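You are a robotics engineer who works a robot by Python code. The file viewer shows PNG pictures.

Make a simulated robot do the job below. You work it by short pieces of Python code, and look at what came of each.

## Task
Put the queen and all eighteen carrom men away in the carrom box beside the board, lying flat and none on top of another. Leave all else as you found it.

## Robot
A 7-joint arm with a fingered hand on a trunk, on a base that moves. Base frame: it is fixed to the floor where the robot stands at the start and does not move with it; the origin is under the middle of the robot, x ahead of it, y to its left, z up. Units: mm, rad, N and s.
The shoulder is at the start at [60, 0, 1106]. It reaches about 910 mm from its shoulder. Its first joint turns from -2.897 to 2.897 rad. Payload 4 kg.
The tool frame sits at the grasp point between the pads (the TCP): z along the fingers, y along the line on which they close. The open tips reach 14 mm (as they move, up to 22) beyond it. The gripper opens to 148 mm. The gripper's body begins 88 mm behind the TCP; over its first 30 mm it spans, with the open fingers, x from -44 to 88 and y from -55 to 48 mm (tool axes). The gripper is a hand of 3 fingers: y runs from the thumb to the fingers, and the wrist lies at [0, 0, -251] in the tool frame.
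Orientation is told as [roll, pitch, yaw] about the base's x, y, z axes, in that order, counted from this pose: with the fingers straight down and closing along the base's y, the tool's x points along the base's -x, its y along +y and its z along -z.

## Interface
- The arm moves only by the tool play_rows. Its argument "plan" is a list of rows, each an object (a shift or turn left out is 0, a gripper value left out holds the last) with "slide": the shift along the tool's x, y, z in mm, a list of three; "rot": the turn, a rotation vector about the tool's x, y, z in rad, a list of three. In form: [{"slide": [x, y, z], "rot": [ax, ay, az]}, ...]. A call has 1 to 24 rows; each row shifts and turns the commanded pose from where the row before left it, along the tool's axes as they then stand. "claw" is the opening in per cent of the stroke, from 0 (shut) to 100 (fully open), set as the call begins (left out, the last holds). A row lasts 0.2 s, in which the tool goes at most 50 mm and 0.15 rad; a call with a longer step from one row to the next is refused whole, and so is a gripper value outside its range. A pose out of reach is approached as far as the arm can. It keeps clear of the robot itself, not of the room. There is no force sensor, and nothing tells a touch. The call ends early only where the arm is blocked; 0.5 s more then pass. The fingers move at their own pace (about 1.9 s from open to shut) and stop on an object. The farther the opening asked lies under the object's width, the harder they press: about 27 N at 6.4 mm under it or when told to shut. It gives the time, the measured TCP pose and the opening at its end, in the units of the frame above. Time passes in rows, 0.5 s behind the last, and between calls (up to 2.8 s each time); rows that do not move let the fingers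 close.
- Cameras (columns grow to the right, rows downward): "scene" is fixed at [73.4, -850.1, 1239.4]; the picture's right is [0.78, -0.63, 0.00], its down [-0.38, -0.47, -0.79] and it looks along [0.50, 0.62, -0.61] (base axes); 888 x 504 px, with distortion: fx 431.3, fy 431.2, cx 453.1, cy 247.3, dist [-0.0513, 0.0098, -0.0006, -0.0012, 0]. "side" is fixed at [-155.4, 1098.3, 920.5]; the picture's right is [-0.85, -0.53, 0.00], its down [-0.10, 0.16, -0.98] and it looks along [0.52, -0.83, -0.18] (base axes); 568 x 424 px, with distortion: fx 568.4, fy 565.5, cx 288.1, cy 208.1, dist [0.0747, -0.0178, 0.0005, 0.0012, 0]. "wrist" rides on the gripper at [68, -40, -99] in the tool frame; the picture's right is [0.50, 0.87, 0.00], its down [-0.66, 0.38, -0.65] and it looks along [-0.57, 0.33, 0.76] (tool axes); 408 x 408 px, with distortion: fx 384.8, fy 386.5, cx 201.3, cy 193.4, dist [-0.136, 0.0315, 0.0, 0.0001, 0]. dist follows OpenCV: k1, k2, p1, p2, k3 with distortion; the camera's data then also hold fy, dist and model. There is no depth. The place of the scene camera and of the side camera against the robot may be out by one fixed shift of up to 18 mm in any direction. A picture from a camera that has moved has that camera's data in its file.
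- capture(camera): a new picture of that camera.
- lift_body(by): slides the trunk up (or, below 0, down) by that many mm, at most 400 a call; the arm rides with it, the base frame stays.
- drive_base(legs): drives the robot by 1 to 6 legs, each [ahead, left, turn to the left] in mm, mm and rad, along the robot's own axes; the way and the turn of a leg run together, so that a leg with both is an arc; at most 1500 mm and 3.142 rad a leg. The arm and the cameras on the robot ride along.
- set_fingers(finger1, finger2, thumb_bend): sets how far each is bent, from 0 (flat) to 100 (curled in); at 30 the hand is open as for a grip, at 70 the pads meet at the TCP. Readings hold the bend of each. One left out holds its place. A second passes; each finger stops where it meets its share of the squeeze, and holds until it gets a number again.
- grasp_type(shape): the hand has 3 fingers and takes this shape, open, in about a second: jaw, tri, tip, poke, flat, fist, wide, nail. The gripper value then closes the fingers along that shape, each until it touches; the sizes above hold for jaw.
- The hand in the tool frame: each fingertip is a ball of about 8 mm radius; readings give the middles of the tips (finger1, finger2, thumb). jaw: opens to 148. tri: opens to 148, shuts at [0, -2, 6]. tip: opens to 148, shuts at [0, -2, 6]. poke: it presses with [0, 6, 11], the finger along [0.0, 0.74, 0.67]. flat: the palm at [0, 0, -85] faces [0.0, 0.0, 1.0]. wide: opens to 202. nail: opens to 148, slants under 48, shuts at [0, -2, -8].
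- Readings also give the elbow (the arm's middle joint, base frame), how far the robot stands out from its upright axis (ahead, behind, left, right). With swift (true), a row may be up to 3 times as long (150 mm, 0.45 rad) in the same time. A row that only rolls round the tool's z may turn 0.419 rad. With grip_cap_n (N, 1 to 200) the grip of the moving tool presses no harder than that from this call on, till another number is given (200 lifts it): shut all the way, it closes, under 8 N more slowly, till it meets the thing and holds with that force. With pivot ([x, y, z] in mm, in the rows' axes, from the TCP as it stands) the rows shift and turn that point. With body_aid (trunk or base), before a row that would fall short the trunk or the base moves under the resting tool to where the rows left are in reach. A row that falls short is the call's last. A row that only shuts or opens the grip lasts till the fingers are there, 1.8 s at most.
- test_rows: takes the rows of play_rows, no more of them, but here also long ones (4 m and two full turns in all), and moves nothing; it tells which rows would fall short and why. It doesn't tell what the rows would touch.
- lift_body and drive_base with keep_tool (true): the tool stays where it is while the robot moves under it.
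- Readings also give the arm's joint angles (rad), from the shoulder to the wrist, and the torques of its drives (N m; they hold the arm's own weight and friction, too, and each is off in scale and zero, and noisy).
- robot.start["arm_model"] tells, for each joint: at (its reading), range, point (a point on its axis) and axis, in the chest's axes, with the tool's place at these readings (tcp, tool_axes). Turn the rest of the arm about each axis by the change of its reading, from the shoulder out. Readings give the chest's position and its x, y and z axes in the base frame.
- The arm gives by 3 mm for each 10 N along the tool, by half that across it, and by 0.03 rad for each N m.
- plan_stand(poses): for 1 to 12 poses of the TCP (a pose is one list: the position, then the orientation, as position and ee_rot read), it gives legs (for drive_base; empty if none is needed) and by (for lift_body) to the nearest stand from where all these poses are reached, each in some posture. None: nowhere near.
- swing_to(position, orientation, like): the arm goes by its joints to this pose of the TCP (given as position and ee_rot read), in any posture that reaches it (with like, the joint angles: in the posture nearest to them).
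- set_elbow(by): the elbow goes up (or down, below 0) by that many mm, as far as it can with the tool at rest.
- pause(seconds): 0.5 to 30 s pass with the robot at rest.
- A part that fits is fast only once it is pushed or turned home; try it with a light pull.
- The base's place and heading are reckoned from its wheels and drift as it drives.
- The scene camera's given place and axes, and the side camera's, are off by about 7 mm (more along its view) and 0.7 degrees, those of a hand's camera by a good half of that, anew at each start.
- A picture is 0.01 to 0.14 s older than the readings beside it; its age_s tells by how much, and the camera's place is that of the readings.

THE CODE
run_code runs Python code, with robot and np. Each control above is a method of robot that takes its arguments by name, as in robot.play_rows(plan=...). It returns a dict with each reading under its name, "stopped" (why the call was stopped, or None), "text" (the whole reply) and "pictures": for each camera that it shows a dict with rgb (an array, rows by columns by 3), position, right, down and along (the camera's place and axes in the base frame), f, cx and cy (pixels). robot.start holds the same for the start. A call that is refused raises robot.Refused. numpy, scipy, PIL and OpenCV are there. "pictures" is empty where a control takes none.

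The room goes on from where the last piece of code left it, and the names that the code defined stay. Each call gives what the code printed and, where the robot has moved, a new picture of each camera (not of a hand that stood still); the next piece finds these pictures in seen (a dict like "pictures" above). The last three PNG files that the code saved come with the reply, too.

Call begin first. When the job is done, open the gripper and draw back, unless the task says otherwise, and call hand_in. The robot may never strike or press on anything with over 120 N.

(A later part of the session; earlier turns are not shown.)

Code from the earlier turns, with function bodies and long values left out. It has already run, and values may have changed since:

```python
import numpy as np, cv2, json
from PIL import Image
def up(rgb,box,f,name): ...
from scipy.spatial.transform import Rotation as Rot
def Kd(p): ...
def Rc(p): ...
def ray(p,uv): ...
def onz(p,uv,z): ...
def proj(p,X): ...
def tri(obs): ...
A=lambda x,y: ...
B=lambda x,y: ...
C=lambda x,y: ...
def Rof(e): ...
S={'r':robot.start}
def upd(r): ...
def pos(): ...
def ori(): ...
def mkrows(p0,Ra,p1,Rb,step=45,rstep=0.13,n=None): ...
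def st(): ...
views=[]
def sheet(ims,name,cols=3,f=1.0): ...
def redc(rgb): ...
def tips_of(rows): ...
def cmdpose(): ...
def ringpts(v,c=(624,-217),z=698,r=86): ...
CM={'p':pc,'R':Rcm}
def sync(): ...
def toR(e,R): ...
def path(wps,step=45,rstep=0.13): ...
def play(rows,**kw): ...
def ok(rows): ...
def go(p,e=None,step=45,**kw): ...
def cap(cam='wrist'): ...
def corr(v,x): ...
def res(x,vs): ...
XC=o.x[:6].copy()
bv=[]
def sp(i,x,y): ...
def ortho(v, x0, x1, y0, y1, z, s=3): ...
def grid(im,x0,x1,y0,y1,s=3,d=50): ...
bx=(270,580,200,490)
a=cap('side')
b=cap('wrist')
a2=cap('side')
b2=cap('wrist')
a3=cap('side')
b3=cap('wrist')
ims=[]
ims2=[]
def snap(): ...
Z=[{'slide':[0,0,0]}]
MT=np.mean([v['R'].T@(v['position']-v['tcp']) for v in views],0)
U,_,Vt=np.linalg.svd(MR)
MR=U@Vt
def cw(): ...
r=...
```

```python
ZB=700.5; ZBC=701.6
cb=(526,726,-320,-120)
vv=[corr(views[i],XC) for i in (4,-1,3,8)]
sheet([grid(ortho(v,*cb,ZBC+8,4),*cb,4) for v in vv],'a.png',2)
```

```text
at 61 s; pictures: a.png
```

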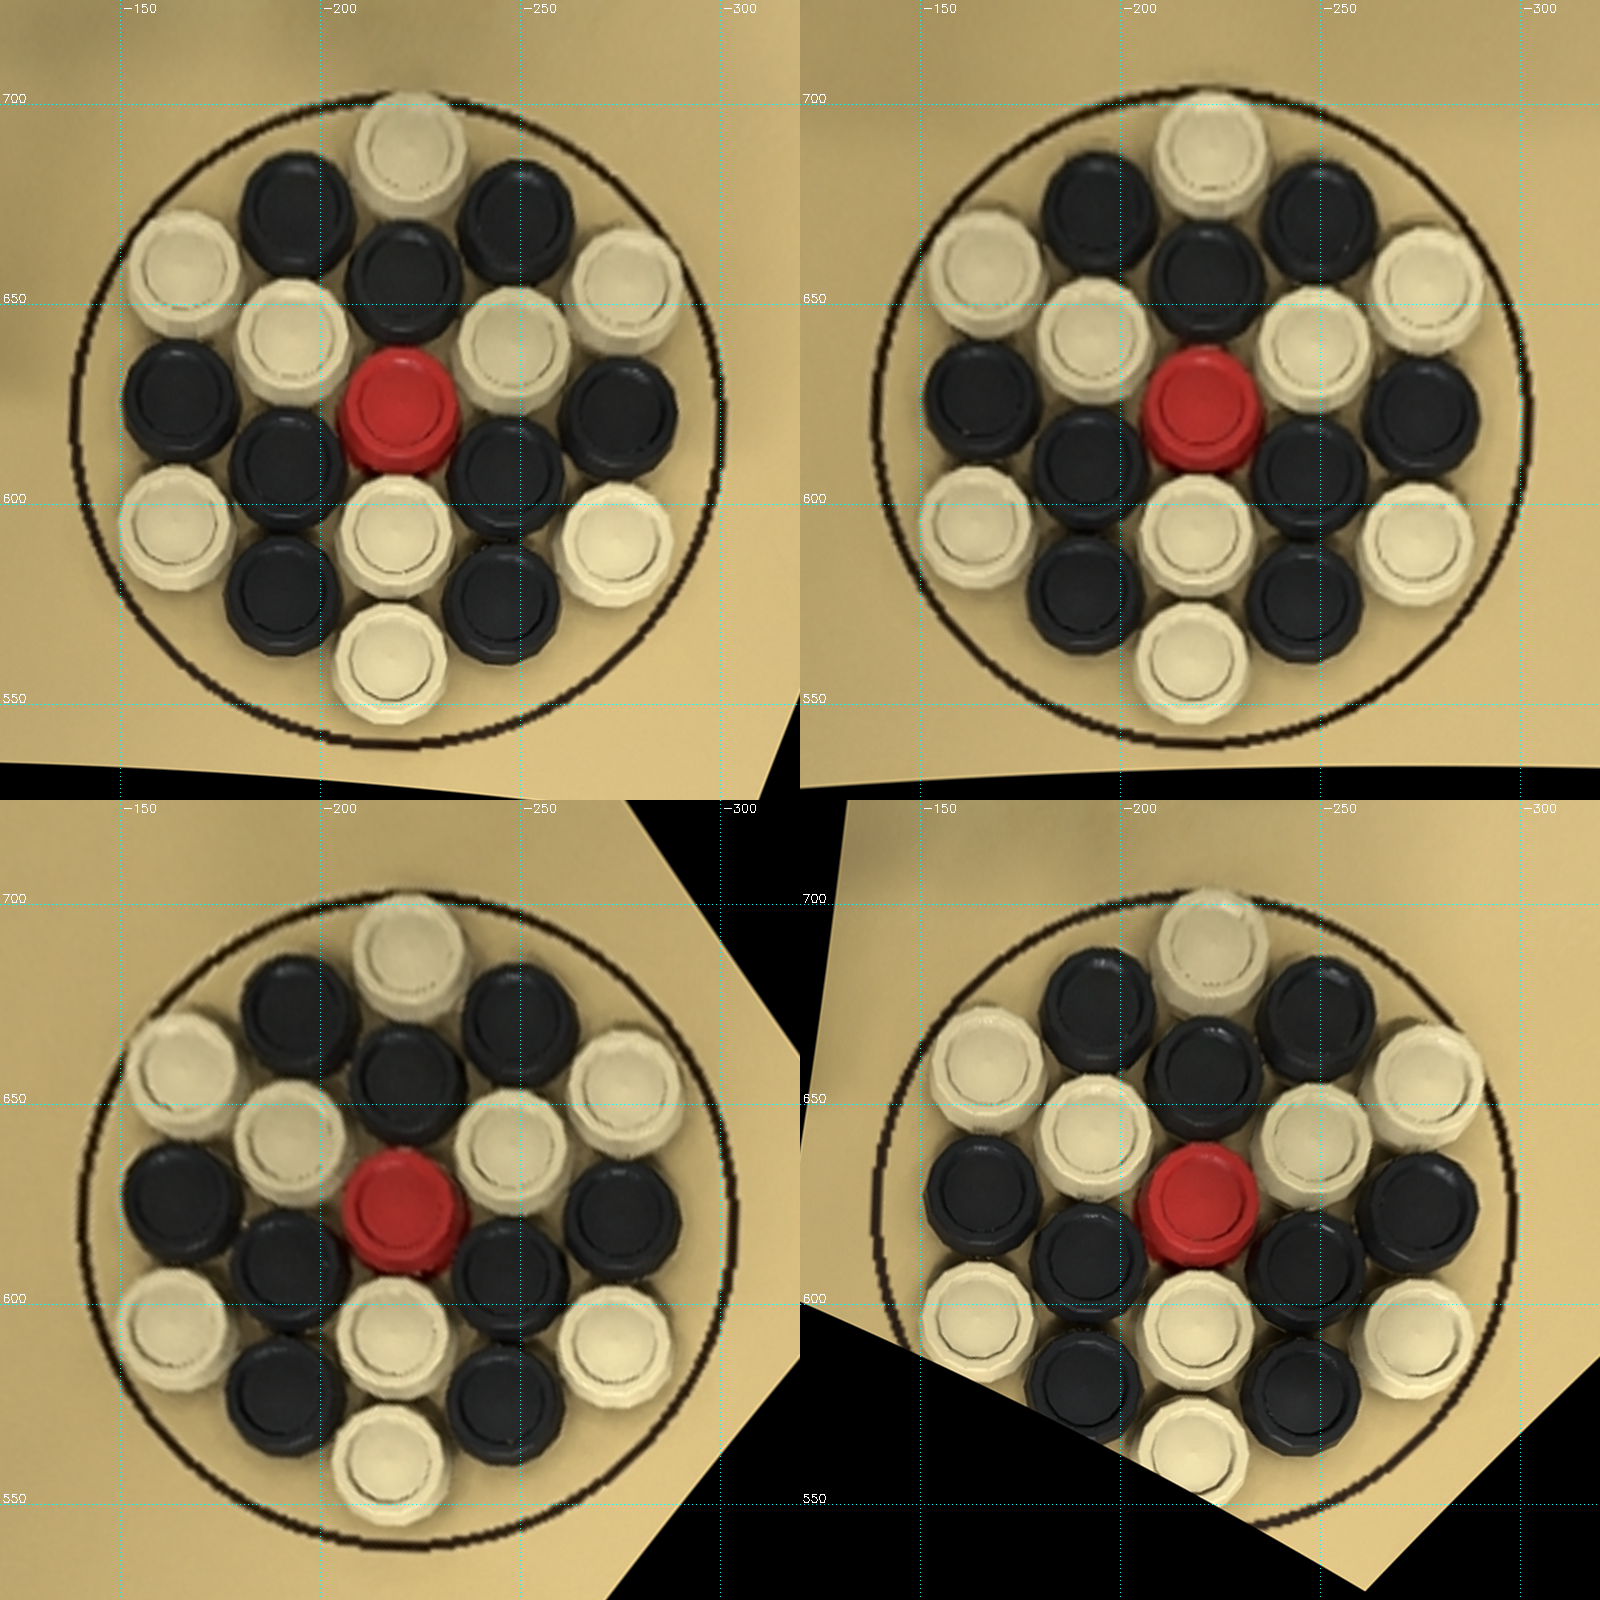

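```python
def tipoff(R): return R@np.array([0,0.3,6.3])
def drag(a,b,e=-0.5,zs=ZB,press=1.5,zup=14,via=None,step=12):
    R=toR(e,None);off=tipoff(R);zc=zs+7.0+8
    f=lambda q,z:np.array([q[0],q[1],z])-off
    rows=path([(f(a,zc+zup),R),(f(a,zc+3),R,12),(f(a,zc-press),R,3)]);assert ok(rows)
    r=play(rows);print('down',r['position'],r['fingertips'][2],r['joint torques'])
    rows=path([(f(q,zc-press),R,step) for q in (via or [])+[b]]);assert ok(rows)
    r=play(rows);print('end',r['position'],r['fingertips'][2],r['joint torques'])
    play(path([(f(b,zc+4),R,3),(f(b,zc+zup),R,15)]))
drag((561.5,-217.5),(500,-170),via=[(535,-215)])
go((470,-200,830),-0.5)
upd(robot.grasp_type(shape='tip'))
v=cw()
Image.fromarray(grid(ortho(v,450,720,-330,-100,ZBC+4,4),450,720,-330,-100,4)).save('a.png')
```

```text
down [561.4, -217.9, 721.9] [0.1, 0.9, 5.0] [-1.54, -17.72, 2.07, -4.02, 0.09, -0.24, 0.17]
end [498.8, -170.6, 719.7] [-0.2, 0.5, 6.7] [-0.31, -17.82, 1.92, -4.31, 0.05, 0.0, 0.11]
at 67 s; pictures: scene, wrist, side, a.png
```

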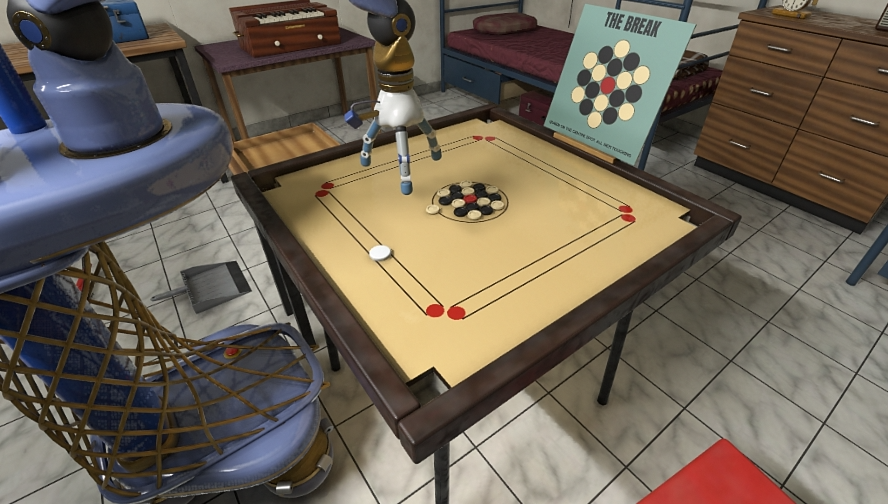

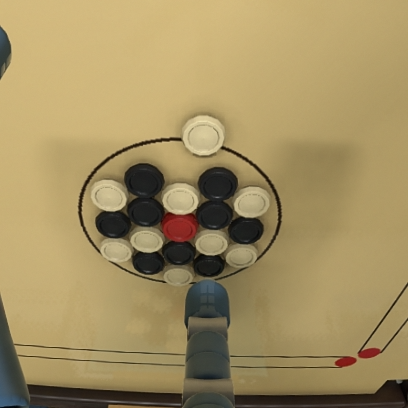

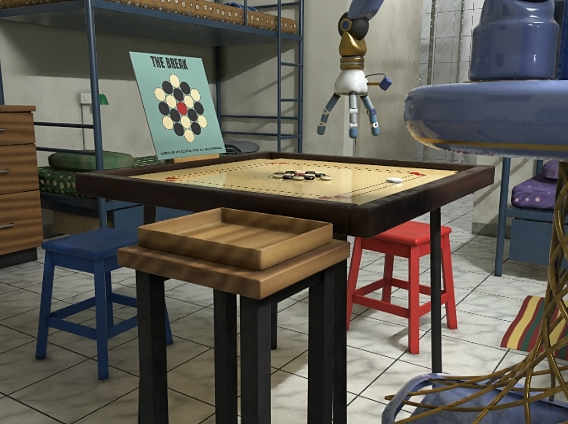

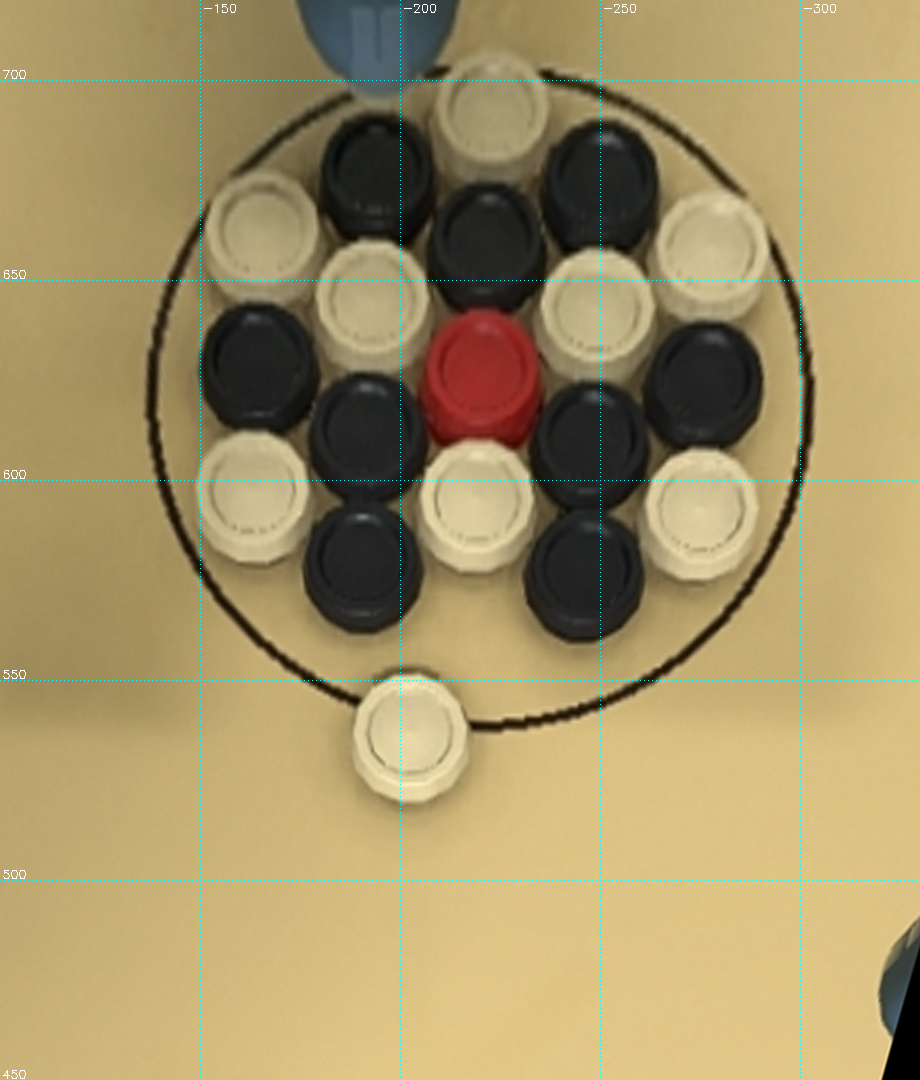

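```python
upd(robot.grasp_type(shape='poke'))
R=toR(-0.5,None);off=tipoff(R);zc=ZB+15
f=lambda q,z:np.array([q[0],q[1],z])-off
a=np.array([535.5,-202.]);ims=[]
play(path([(f(a,zc+14),R),(f(a,zc+3),R,12)]));v=cw();ims.append(v['rgb']);print(v['tp'].round(1),S['r']['fingertips'][2])
play(path([(f(a,zc-2),R,3)]));v=cw();ims.append(v['rgb']);print(v['tp'].round(1),S['r']['fingertips'][2],S['r']['joint torques'])
for i in range(1,5):
    play(path([(f(a+i*np.array([-7,7]),zc-2),R,5)]));v=cw();ims.append(v['rgb']);print(v['tp'].round(1),S['r']['fingertips'][2],S['r']['joint torques'])
sheet(ims,'a.png',3,1.3)
```

```text
[ 534.7 -203.5  724.9] [-0.7, 0.1, 5.7]
[ 534.3 -205.   722.5] [0.5, 2.3, 4.9] [-1.41, -16.54, 2.54, -3.96, 0.07, -0.23, 0.09]
[ 529.6 -197.3  721.3] [0.0, 1.1, 5.5] [-0.84, -15.81, 1.89, -2.91, 0.09, 0.21, 0.03]
[ 522.8 -191.1  723.3] [0.2, 0.2, 6.1] [-1.9, -13.5, 0.96, -1.82, 0.22, 0.46, 0.17]
[ 515.4 -182.4  723.1] [-0.1, -1.0, 4.9] [-1.31, -13.92, 1.19, -2.01, 0.12, 0.3, 0.19]
[ 507.6 -174.6  719.4] [0.2, -3.9, 8.1] [-0.58, -18.23, 2.01, -4.63, 0.05, 0.03, 0.09]
at 75 s; pictures: scene, wrist, side, a.png
```

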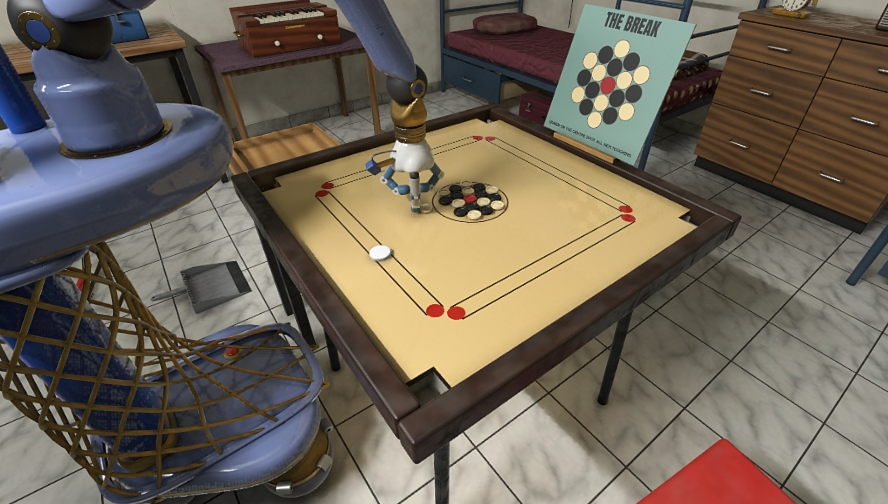

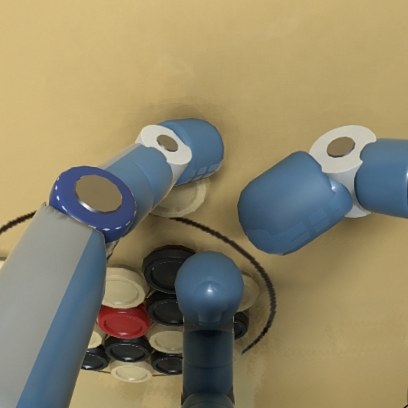

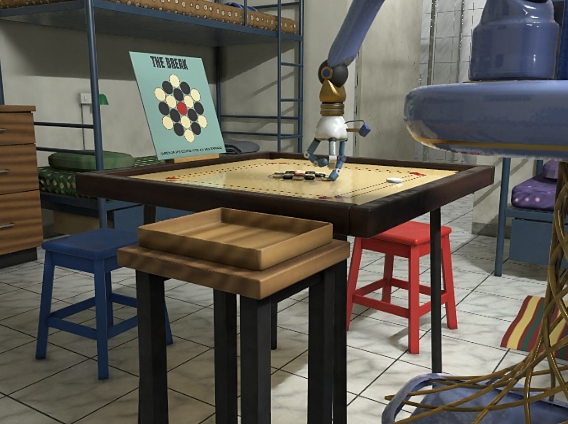

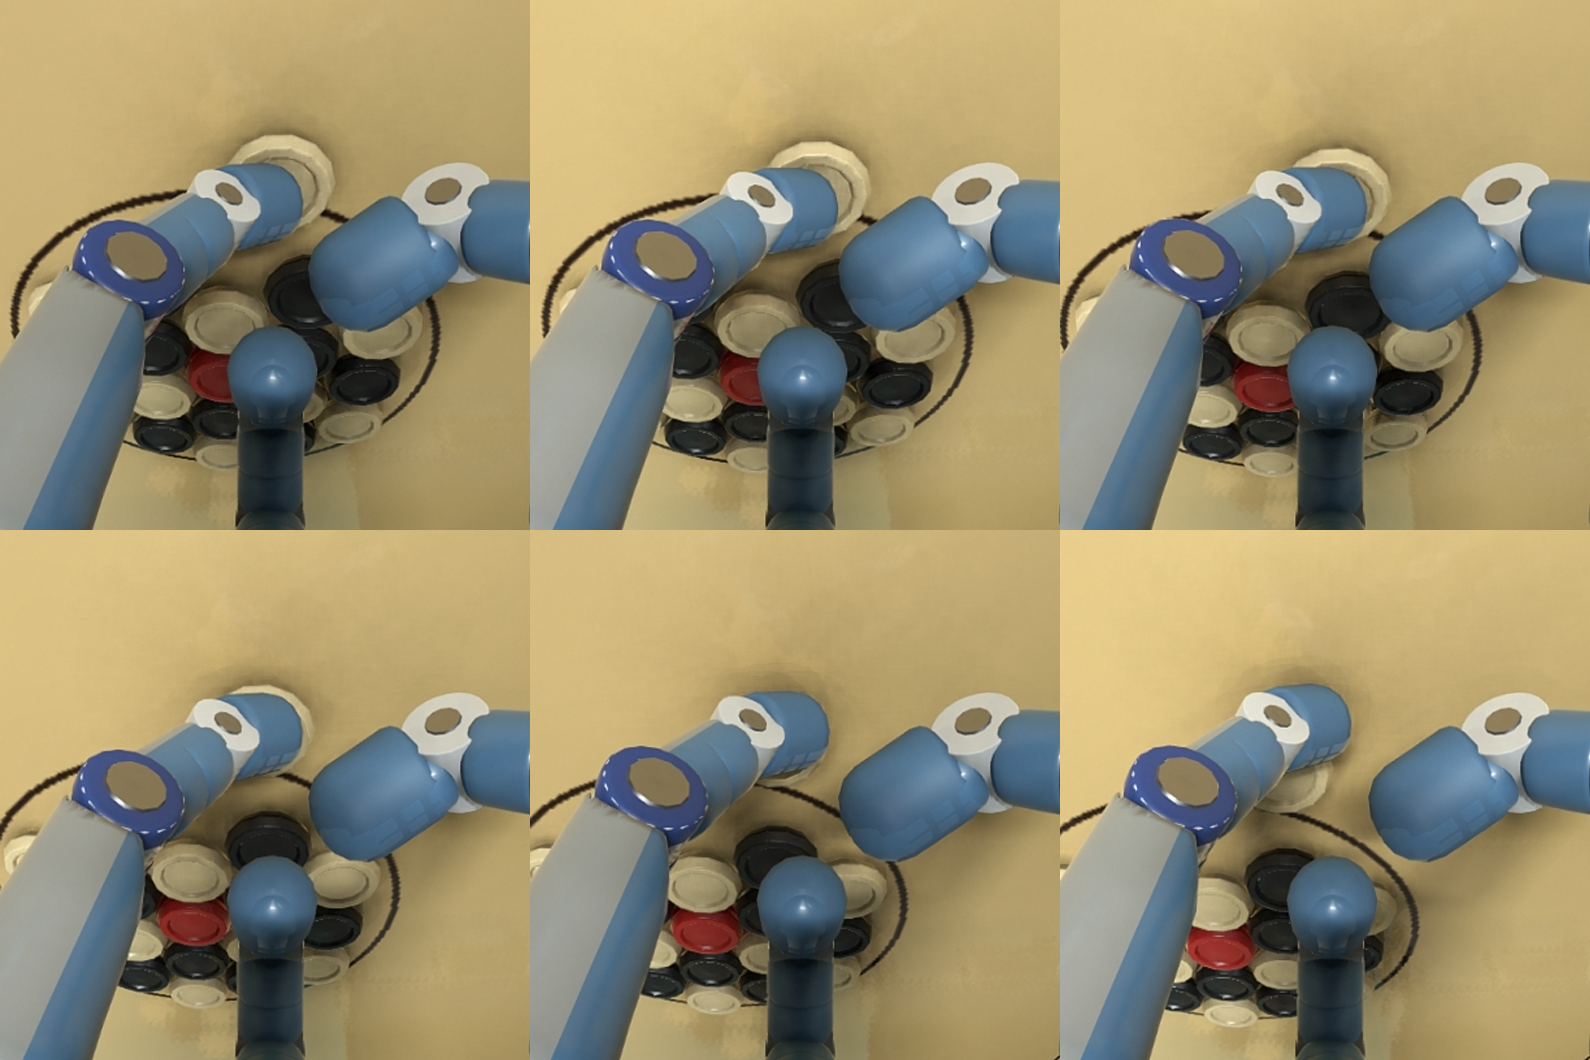

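```python
play(path([(CM['p']+[0,0,20],None,10)]))
go((490,-210,850),-0.5)
upd(robot.grasp_type(shape='tip'))
def disc(r,s):
    n=int(np.ceil(r*s))+1;y,x=np.mgrid[-n:n+1,-n:n+1];return np.clip(r*s-np.hypot(x,y)+.5,0,1).astype(np.float32)
def detect(v,box,z,s=2,show=None,thr=0.72):
    im=ortho(v,*box,z+4,s);f=cv2.GaussianBlur(im.astype(np.float32),(0,0),0.8)
    valid=im.sum(2)>0
    r,g,b=f[...,0]+1,f[...,1]+1,f[...,2]+1
    br=b/r;bg=np.median(br[valid&(r>90)&(br<0.8)&(g/r>0.55)])
    blk=valid&(f.max(2)<75)&(br>0.8)&(br<1.45)
    red=valid&(g/r<0.45)&(r>60)
    wht=valid&(br>bg+0.075)&(br<0.88)&(r>85)&(g/r>0.8)
    k=disc(14.5,s);k/=k.sum()
    k2=disc(15,s)*np.exp(-0.5*((np.hypot(*np.mgrid[-(int(np.ceil(15*s))+1):int(np.ceil(15*s))+2,-(int(np.ceil(15*s))+1):int(np.ceil(15*s))+2]))/(14*s))**2).astype(np.float32);k2/=k2.sum()
    out=[]
    for name,m in(('b',blk),('r',red),('w',wht)):
        m=cv2.morphologyEx(m.astype(np.uint8),cv2.MORPH_CLOSE,np.ones((3,3),np.uint8)).astype(np.float32)
        sc_=cv2.GaussianBlur(cv2.filter2D(m,-1,k2,borderType=cv2.BORDER_CONSTANT),(0,0),1.5*s)
        for _ in range(25):
            i,j=np.unravel_index(sc_.argmax(),sc_.shape)
            if sc_[i,j]<thr:break
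            out.append((name,box[1]-(i+.5)/s,box[3]-(j+.5)/s,float(sc_[i,j])))
            cv2.circle(sc_,(int(j),int(i)),int(26*s),0,-1)
    if show:
        o_=cv2.resize(grid(im,*box,s),None,fx=1.5,fy=1.5)
        for n_,(c,x,y,q) in enumerate(out):
            pt=(int((box[3]-y)*s*1.5),int((box[1]-x)*s*1.5));cv2.circle(o_,pt,int(15*s*1.5),(0,255,0),1);cv2.putText(o_,str(n_),(pt[0]-6,pt[1]+4),0,0.5,(0,160,255),2)
        Image.fromarray(o_).save(show)
    return out
v=cw();BB=(440,760,-380,-60)
D=detect(v,BB,ZBC,show='a.png');print(len(D));[print(i,d[0],np.round(d[1:],2)) for i,d in enumerate(D)];
```

```text
19
0 b [ 611.25 -191.75    0.9 ]
1 b [ 609.25 -248.25    0.89]
2 b [ 578.25 -246.75    0.88]
3 b [ 580.75 -190.75    0.88]
4 b [ 629.25 -165.25    0.87]
5 b [ 624.75 -276.25    0.87]
6 b [ 659.75 -221.75    0.87]
7 b [ 674.25 -250.25    0.86]
8 b [ 676.75 -194.75    0.85]
9 r [ 626.25 -220.75    0.97]
10 w [ 594.25 -219.25    0.95]
11 w [ 642.25 -249.25    0.94]
12 w [ 644.75 -192.75    0.94]
13 w [ 592.25 -275.25    0.94]
14 w [ 657.25 -278.25    0.93]
15 w [ 526.75 -190.75    0.93]
16 w [ 596.75 -163.75    0.92]
17 w [ 661.75 -165.25    0.91]
18 w [ 692.25 -223.25    0.9 ]
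at 77 s; pictures: scene, wrist, side, a.png
```

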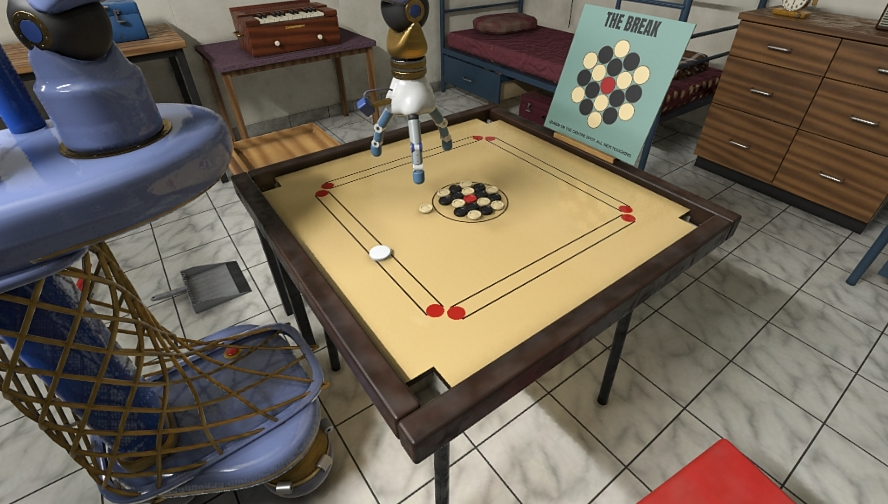

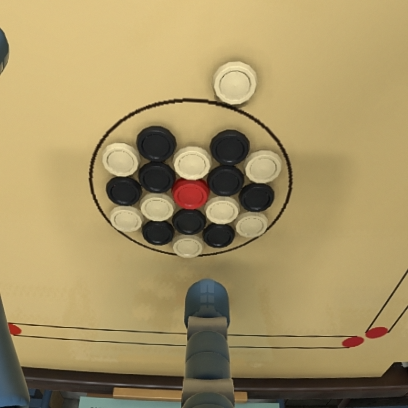

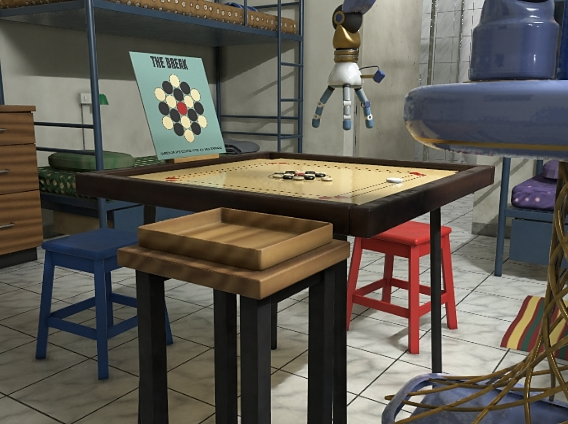

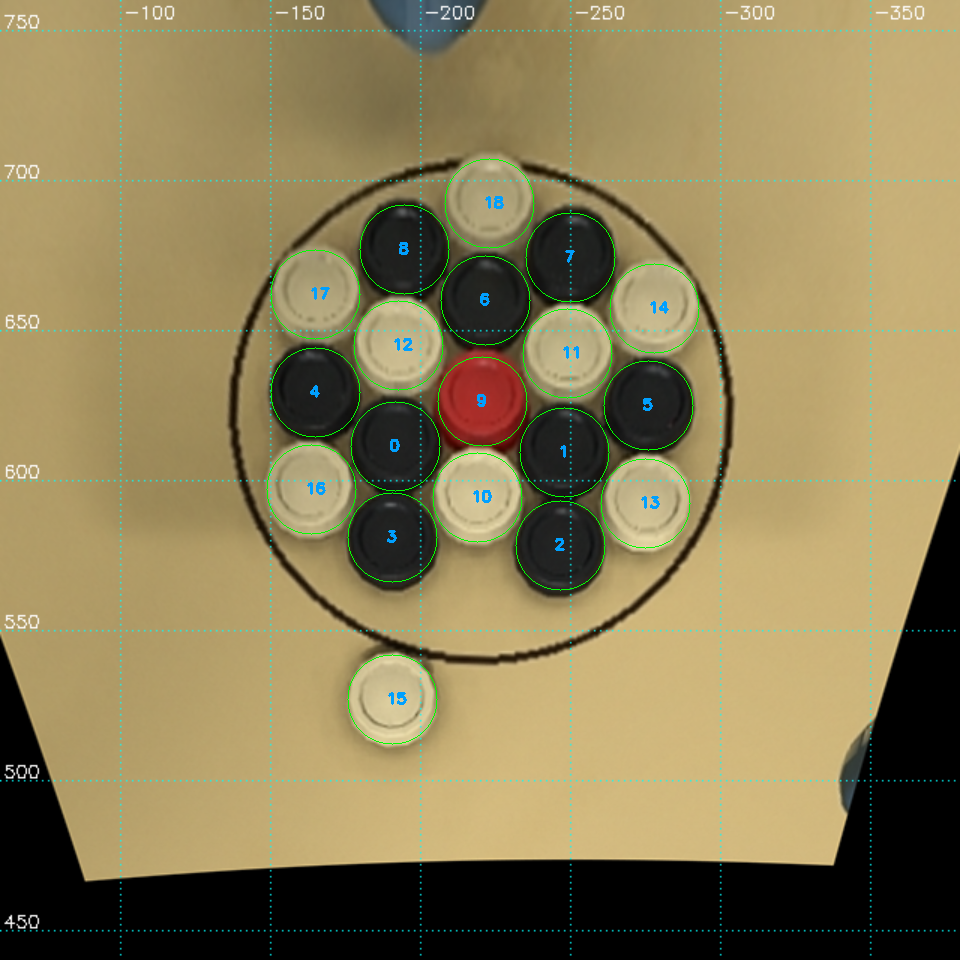

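```python
def rd(tag=''):
    r=S['r'];print(tag,r['position'],r['finger_gap'],r['fingertips'],r['joint torques'][1],r['joint torques'][3])
a=np.array([526.5,-190.7]);ims=[]
play(path([((*a,760),0.3)]),claw=29);play(Z*2);ims.append(cw()['rgb']);rd()
play(path([((*a,722),None,15),((*a,714.5),None,4)]));v=cw();ims.append(v['rgb']);rd();print(v['tp'])
play(Z,claw=0,grip_cap_n=5);play(Z*2);ims.append(cw()['rgb']);rd()
play(path([((*a,735),None,7)]));ims.append(cw()['rgb']);rd()
sheet(ims,'a.png',2,1.6)
```

```text
[524.2, -191.0, 758.9] 41.0 [[25.2, 13.5, 6.4], [-24.5, 13.7, 5.5], [-0.1, -28.6, 5.8]] -19.29 -3.94
 [526.9, -190.7, 715.1] 41.3 [[24.9, 15.3, 6.3], [-25.3, 14.9, 6.4], [-0.1, -28.6, 5.8]] -16.56 -3.87
[ 525.95344755 -190.91609412  715.28581308]
 [525.8, -191.2, 715.0] 26.7 [[18.4, 11.1, 4.6], [-19.3, 12.0, 4.8], [0.3, -18.5, 5.3]] -17.69 -2.91
 [525.7, -191.3, 734.6] 26.5 [[18.4, 11.1, 4.6], [-19.3, 12.0, 4.8], [0.3, -18.5, 5.3]] -18.37 -4.53
at 83 s; pictures: scene, wrist, side, a.png
```

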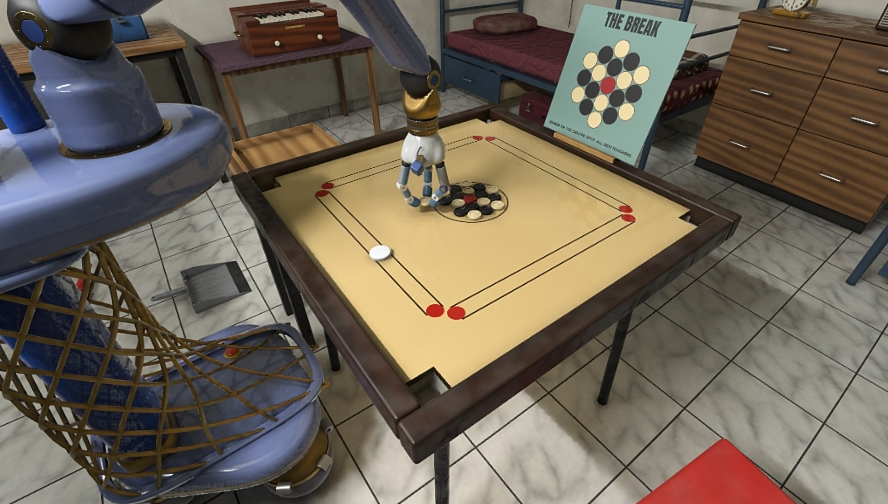

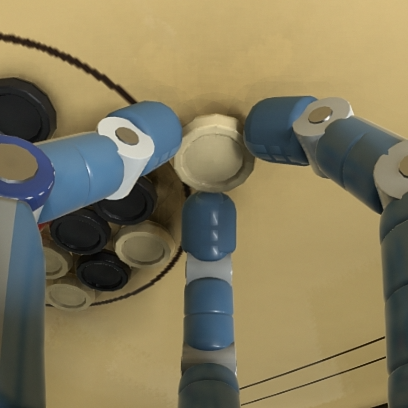

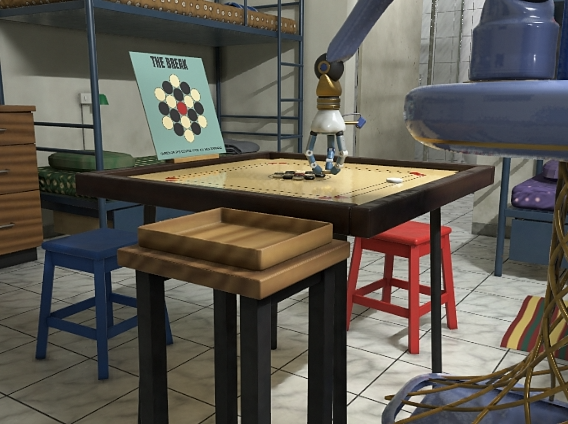

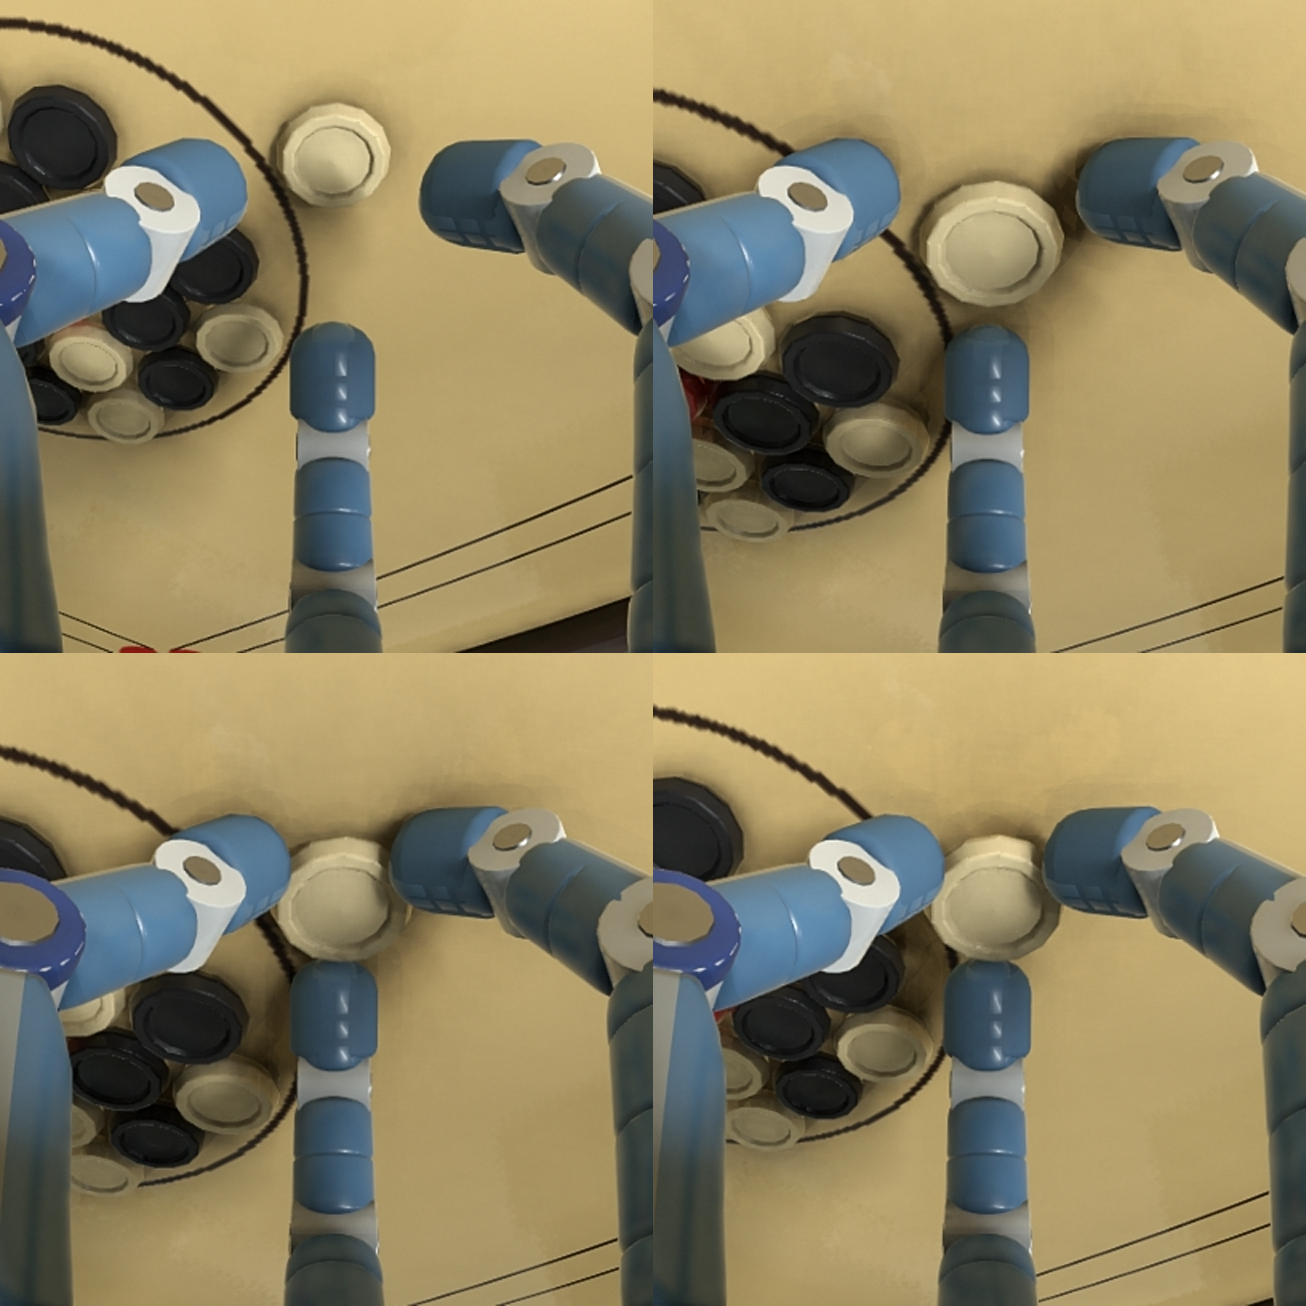

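```python
ims=[cw()['rgb']]
play(path([((500,-120,735),None,30),((526,-170,735),None,30),((500,-120,735),None,30)]));rd();ims.append(cw()['rgb'])
upd(robot.pause(seconds=8));rd();ims.append(cw()['rgb'])
sheet([i[80:240,130:290] for i in ims],'a.png',3,3)
```

```text
[499.5, -118.4, 734.6] 26.0 [[18.1, 11.1, 5.2], [-18.9, 11.3, 5.9], [0.3, -18.5, 5.3]] -17.62 -3.6
 [499.7, -118.3, 734.6] 26.7 [[18.8, 10.2, 6.7], [-19.0, 11.3, 5.0], [-0.1, -20.2, 6.0]] -17.84 -3.5
at 93 s; pictures: scene, wrist, side, a.png
```

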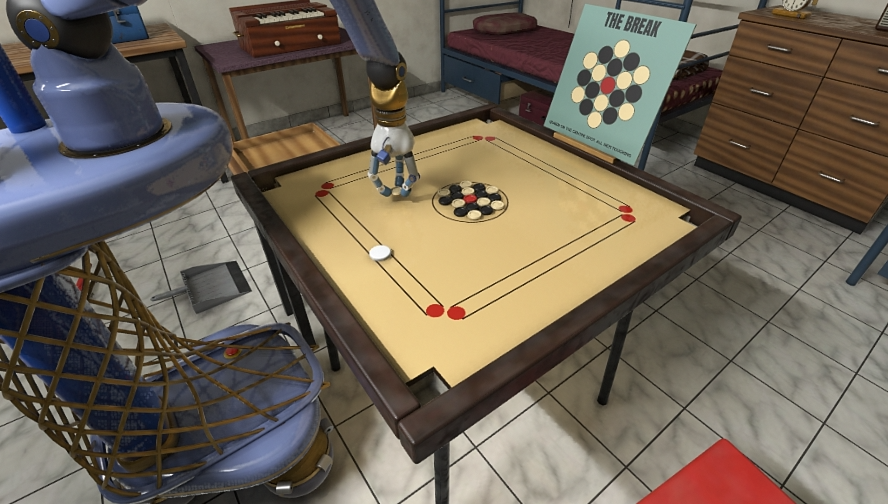

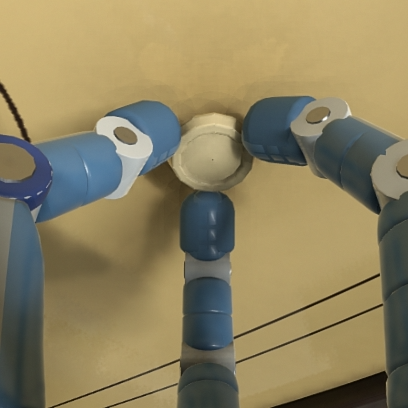

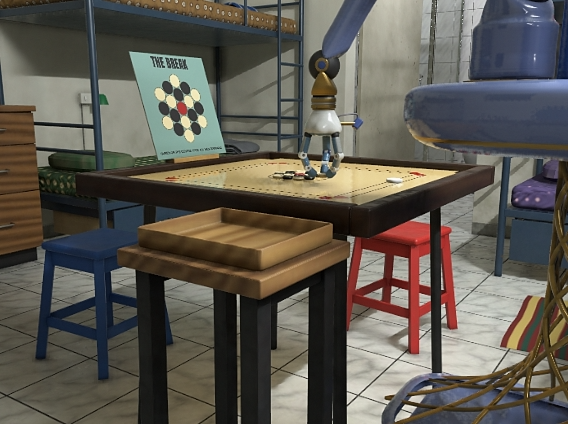

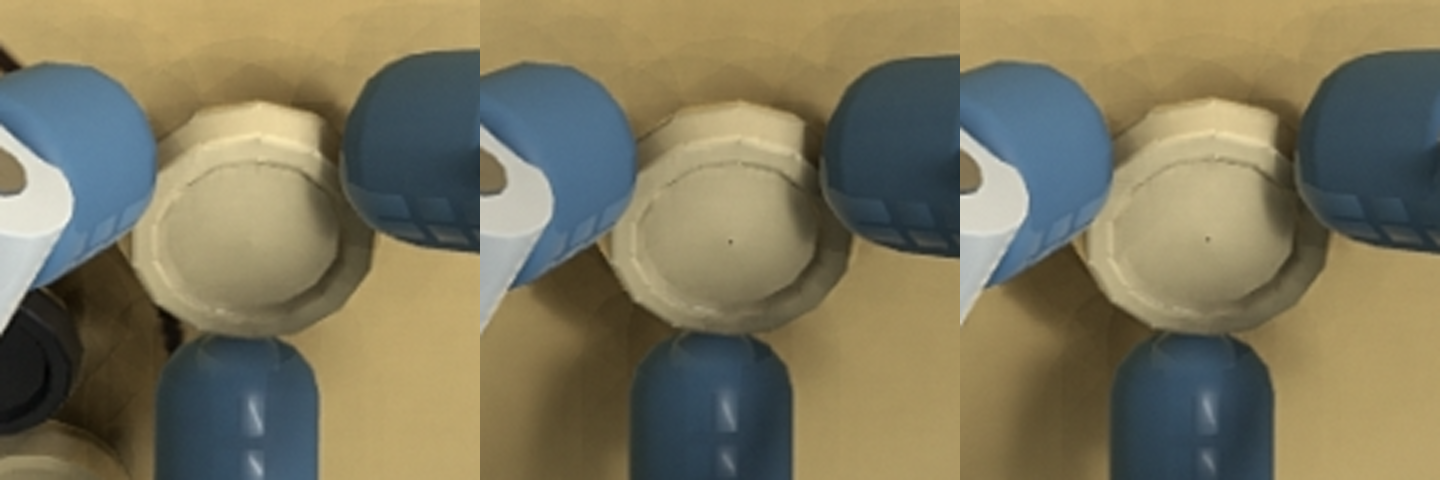

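```python
bi=(335,520,270,425)
for z in range(657,676,2):
    o_=[cv2.GaussianBlur(ortho(bv[i],*bi,z,1).astype(np.float32)[...,0],(0,0),1.2) for i in (1,2,3,4)]
    o_=[k-cv2.GaussianBlur(k,(0,0),10) for k in o_]
    m=np.all([ortho(bv[i],*bi,z,1).sum(2)>0 for i in (1,2,3,4)],0);m=cv2.erode(m.astype(np.uint8),np.ones((41,41),np.uint8))>0
    print(z,np.round(np.corrcoef([k[m] for k in o_])[np.triu_indices(4,1)],3))
from scipy.optimize import minimize
HU,HW=121.,103.
def clear(Q,Y):
    # Q n x2 (box frame), Y yaw
    ang=Y[:,None]+np.radians([30,150,270]);d=np.stack([np.cos(ang),np.sin(ang)],-1)
    tip=Q[:,None]+26*d;jn=Q[:,None]+38*d
    cw_=np.r_[(HU-np.abs(jn[...,0])-9).ravel(),(HW-np.abs(jn[...,1])-9).ravel()]
    i,j=np.tril_indices(len(Q),-1)
    cf=(np.linalg.norm(tip[i]-Q[j][:,None],axis=2)-23).ravel()
    cp=np.linalg.norm(Q[i]-Q[j],axis=1)-31
    return np.r_[cw_,cf,cp]
rng=np.random.default_rng(0);best=None
for trial in range(40):
    us=np.linspace(88,-72,5);ws=np.linspace(60,-60,4)
    Q=np.array([(u,w) for u in us for w in ws]);Q=np.delete(Q,rng.choice([0,3,16,19,17]),0)+rng.normal(0,3,(19,2))
    Y=np.full(19,0.52)+rng.normal(0,0.25,19)
    def fobj(x,b):
        c=clear(x[:38].reshape(19,2),x[38:]/30);m=c.min();return -m+np.log(np.exp(-b*(c-m)).sum())/b
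    x=np.r_[Q.ravel(),Y*30]
    for b in(0.5,2): x=minimize(fobj,x,args=(b,),method='L-BFGS-B',options={'maxiter':120}).x
    c=clear(x[:38].reshape(19,2),x[38:]/30).min()
    if best is None or c>best[0]:best=(c,x)
    if trial>=11:break
print(best[0]);SQ=best[1][:38].reshape(19,2);SY=best[1][38:]/30
print(np.c_[SQ,SY].round(2))
```

```text
657 [0.863 0.951 0.873 0.796 0.598 0.897]
659 [0.905 0.96  0.908 0.874 0.723 0.906]
661 [0.938 0.963 0.935 0.928 0.825 0.913]
663 [0.962 0.962 0.955 0.959 0.902 0.919]
665 [0.976 0.956 0.968 0.964 0.953 0.922]
667 [0.98  0.944 0.975 0.943 0.976 0.924]
669 [0.975 0.925 0.974 0.892 0.967 0.924]
671 [0.96  0.9   0.967 0.816 0.926 0.924]
673 [0.935 0.87  0.952 0.716 0.854 0.924]
675 [0.899 0.836 0.929 0.598 0.754 0.925]
6.646843121300648
[[ 8.531e+01  5.045e+01  5.200e-01]
 [ 8.562e+01  6.100e-01  5.200e-01]
 [ 8.594e+01 -4.960e+01  5.200e-01]
 [ 5.118e+01  6.748e+01  0.000e+00]
 [ 4.846e+01 -7.760e+00  6.500e-01]
 [ 2.408e+01 -3.696e+01 -6.900e-01]
 [ 5.115e+01 -6.444e+01  9.400e-01]
 [ 2.000e-02  6.784e+01  0.000e+00]
 [ 3.632e+01  2.827e+01 -6.100e-01]
 [-3.767e+01 -5.059e+01  9.700e-01]
 [-2.650e+00 -6.439e+01  1.160e+00]
 [-3.007e+01  4.476e+01  1.180e+00]
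 [-2.600e-01  1.271e+01  7.600e-01]
 [-3.093e+01 -1.166e+01 -1.050e+00]
 [-7.182e+01 -6.740e+01  1.050e+00]
 [-6.159e+01  6.742e+01 -0.000e+00]
 [-8.532e+01  3.705e+01 -5.300e-01]
 [-6.730e+01  2.260e+00  3.100e-01]
 [-8.595e+01 -3.074e+01 -5.200e-01]]
at 93 s; pictures: none, as the robot has not moved
```

```python
BC=np.array([417.7,343.]);BA=-0.035
RB=np.array([[np.cos(BA),-np.sin(BA)],[np.sin(BA),np.cos(BA)]])
SLOT=BC+SQ@RB.T;SYAW=SY+BA
s_=SLOT[0];y_=SYAW[0]
rows=path([((500,-100,765),None,20),((480,200,765),y_,40),((*s_,750),y_,40)]);assert ok(rows);play(rows);rd()
play(path([((*s_,700),None,20),((*s_,685),None,8)]));rd()
for z in range(684,675,-1):
    play(path([((*s_,z),None)]));v=cw();r=S['r']
    print(z,r['position'],v['tp'].round(1),r['finger_gap'],r['joint torques'])
    if z<682 and r['position'][2]-z>1.8 and v['tp'][2]-z>1.5: break
```

```text
[501.6, 390.1, 751.0] 0.0 [[7.1, 5.1, 6.7], [-7.9, 5.5, 7.2], [-0.2, -7.1, 7.1]] -21.1 -5.62
 [503.9, 388.8, 683.8] 0.0 [[6.3, 3.8, 5.8], [-6.5, 4.7, 5.6], [-0.3, -6.8, 6.1]] -21.22 -4.84
684 [505.3, 390.2, 681.2] [503.3 389.8 681.9] 0.0 [-1.37, -21.2, 2.76, -5.23, 0.02, 0.03, 0.12]
683 [504.1, 390.0, 682.8] [503.  389.4 680.9] 0.0 [-0.51, -21.06, 3.06, -4.8, -0.03, 0.0, 0.21]
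682 [504.1, 389.8, 682.8] [503.  389.3 680.9] 0.0 [-0.98, -21.63, 2.84, -5.06, 0.04, 0.03, 0.14]
681 [506.1, 390.0, 680.9] [503.4 388.4 680.1] 0.0 [-1.35, -20.89, 2.52, -5.04, -0.02, -0.06, 0.07]
680 [506.2, 390.0, 680.8] [503.4 388.4 680. ] 0.0 [-1.12, -19.16, 2.96, -4.69, -0.01, -0.21, 0.04]
679 [506.1, 390.2, 680.7] [503.3 388.6 679.9] 0.0 [-2.2, -18.25, 3.01, -4.22, 0.12, -0.48, 0.22]
678 [505.9, 390.2, 680.7] [503.8 389.5 680.3] 0.0 [-2.08, -17.08, 2.73, -2.82, 0.3, -0.09, 0.18]
at 101 s; pictures: scene, wrist, side
```

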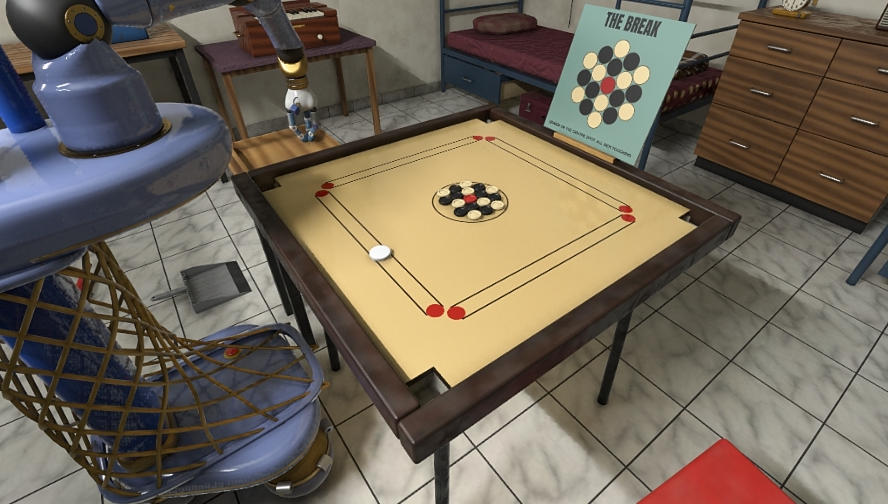

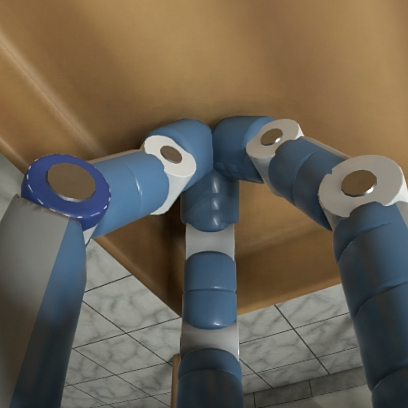

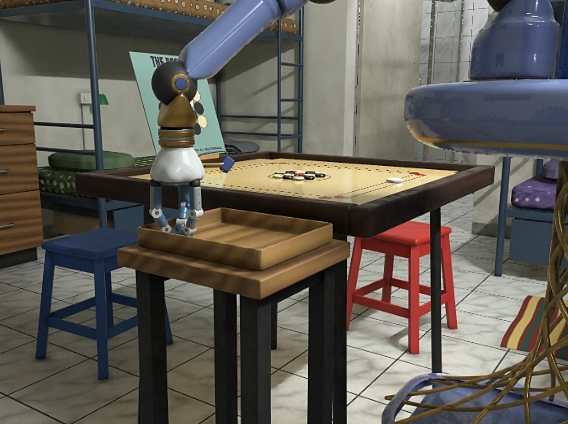

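```python
ZX=666.0
play(path([((*s_,700),None,10),((*s_,790),None,30)]))
play(path([((330,310,860),-0.5,40)]),claw=100);play(Z*3)
lv=[cw()]
for p_,y in [((360,170,880),-0.3),((400,20,900),0.6),((520,20,880),0.6),((620,60,880),0.0)]:
    rows=path([(p_,y)])
    if ok(rows): play(rows);lv.append(cw())
sheet([v['rgb'] for v in lv],'a.png',3,1.4)
```

```text
at 111 s; pictures: scene, wrist, side, a.png
```

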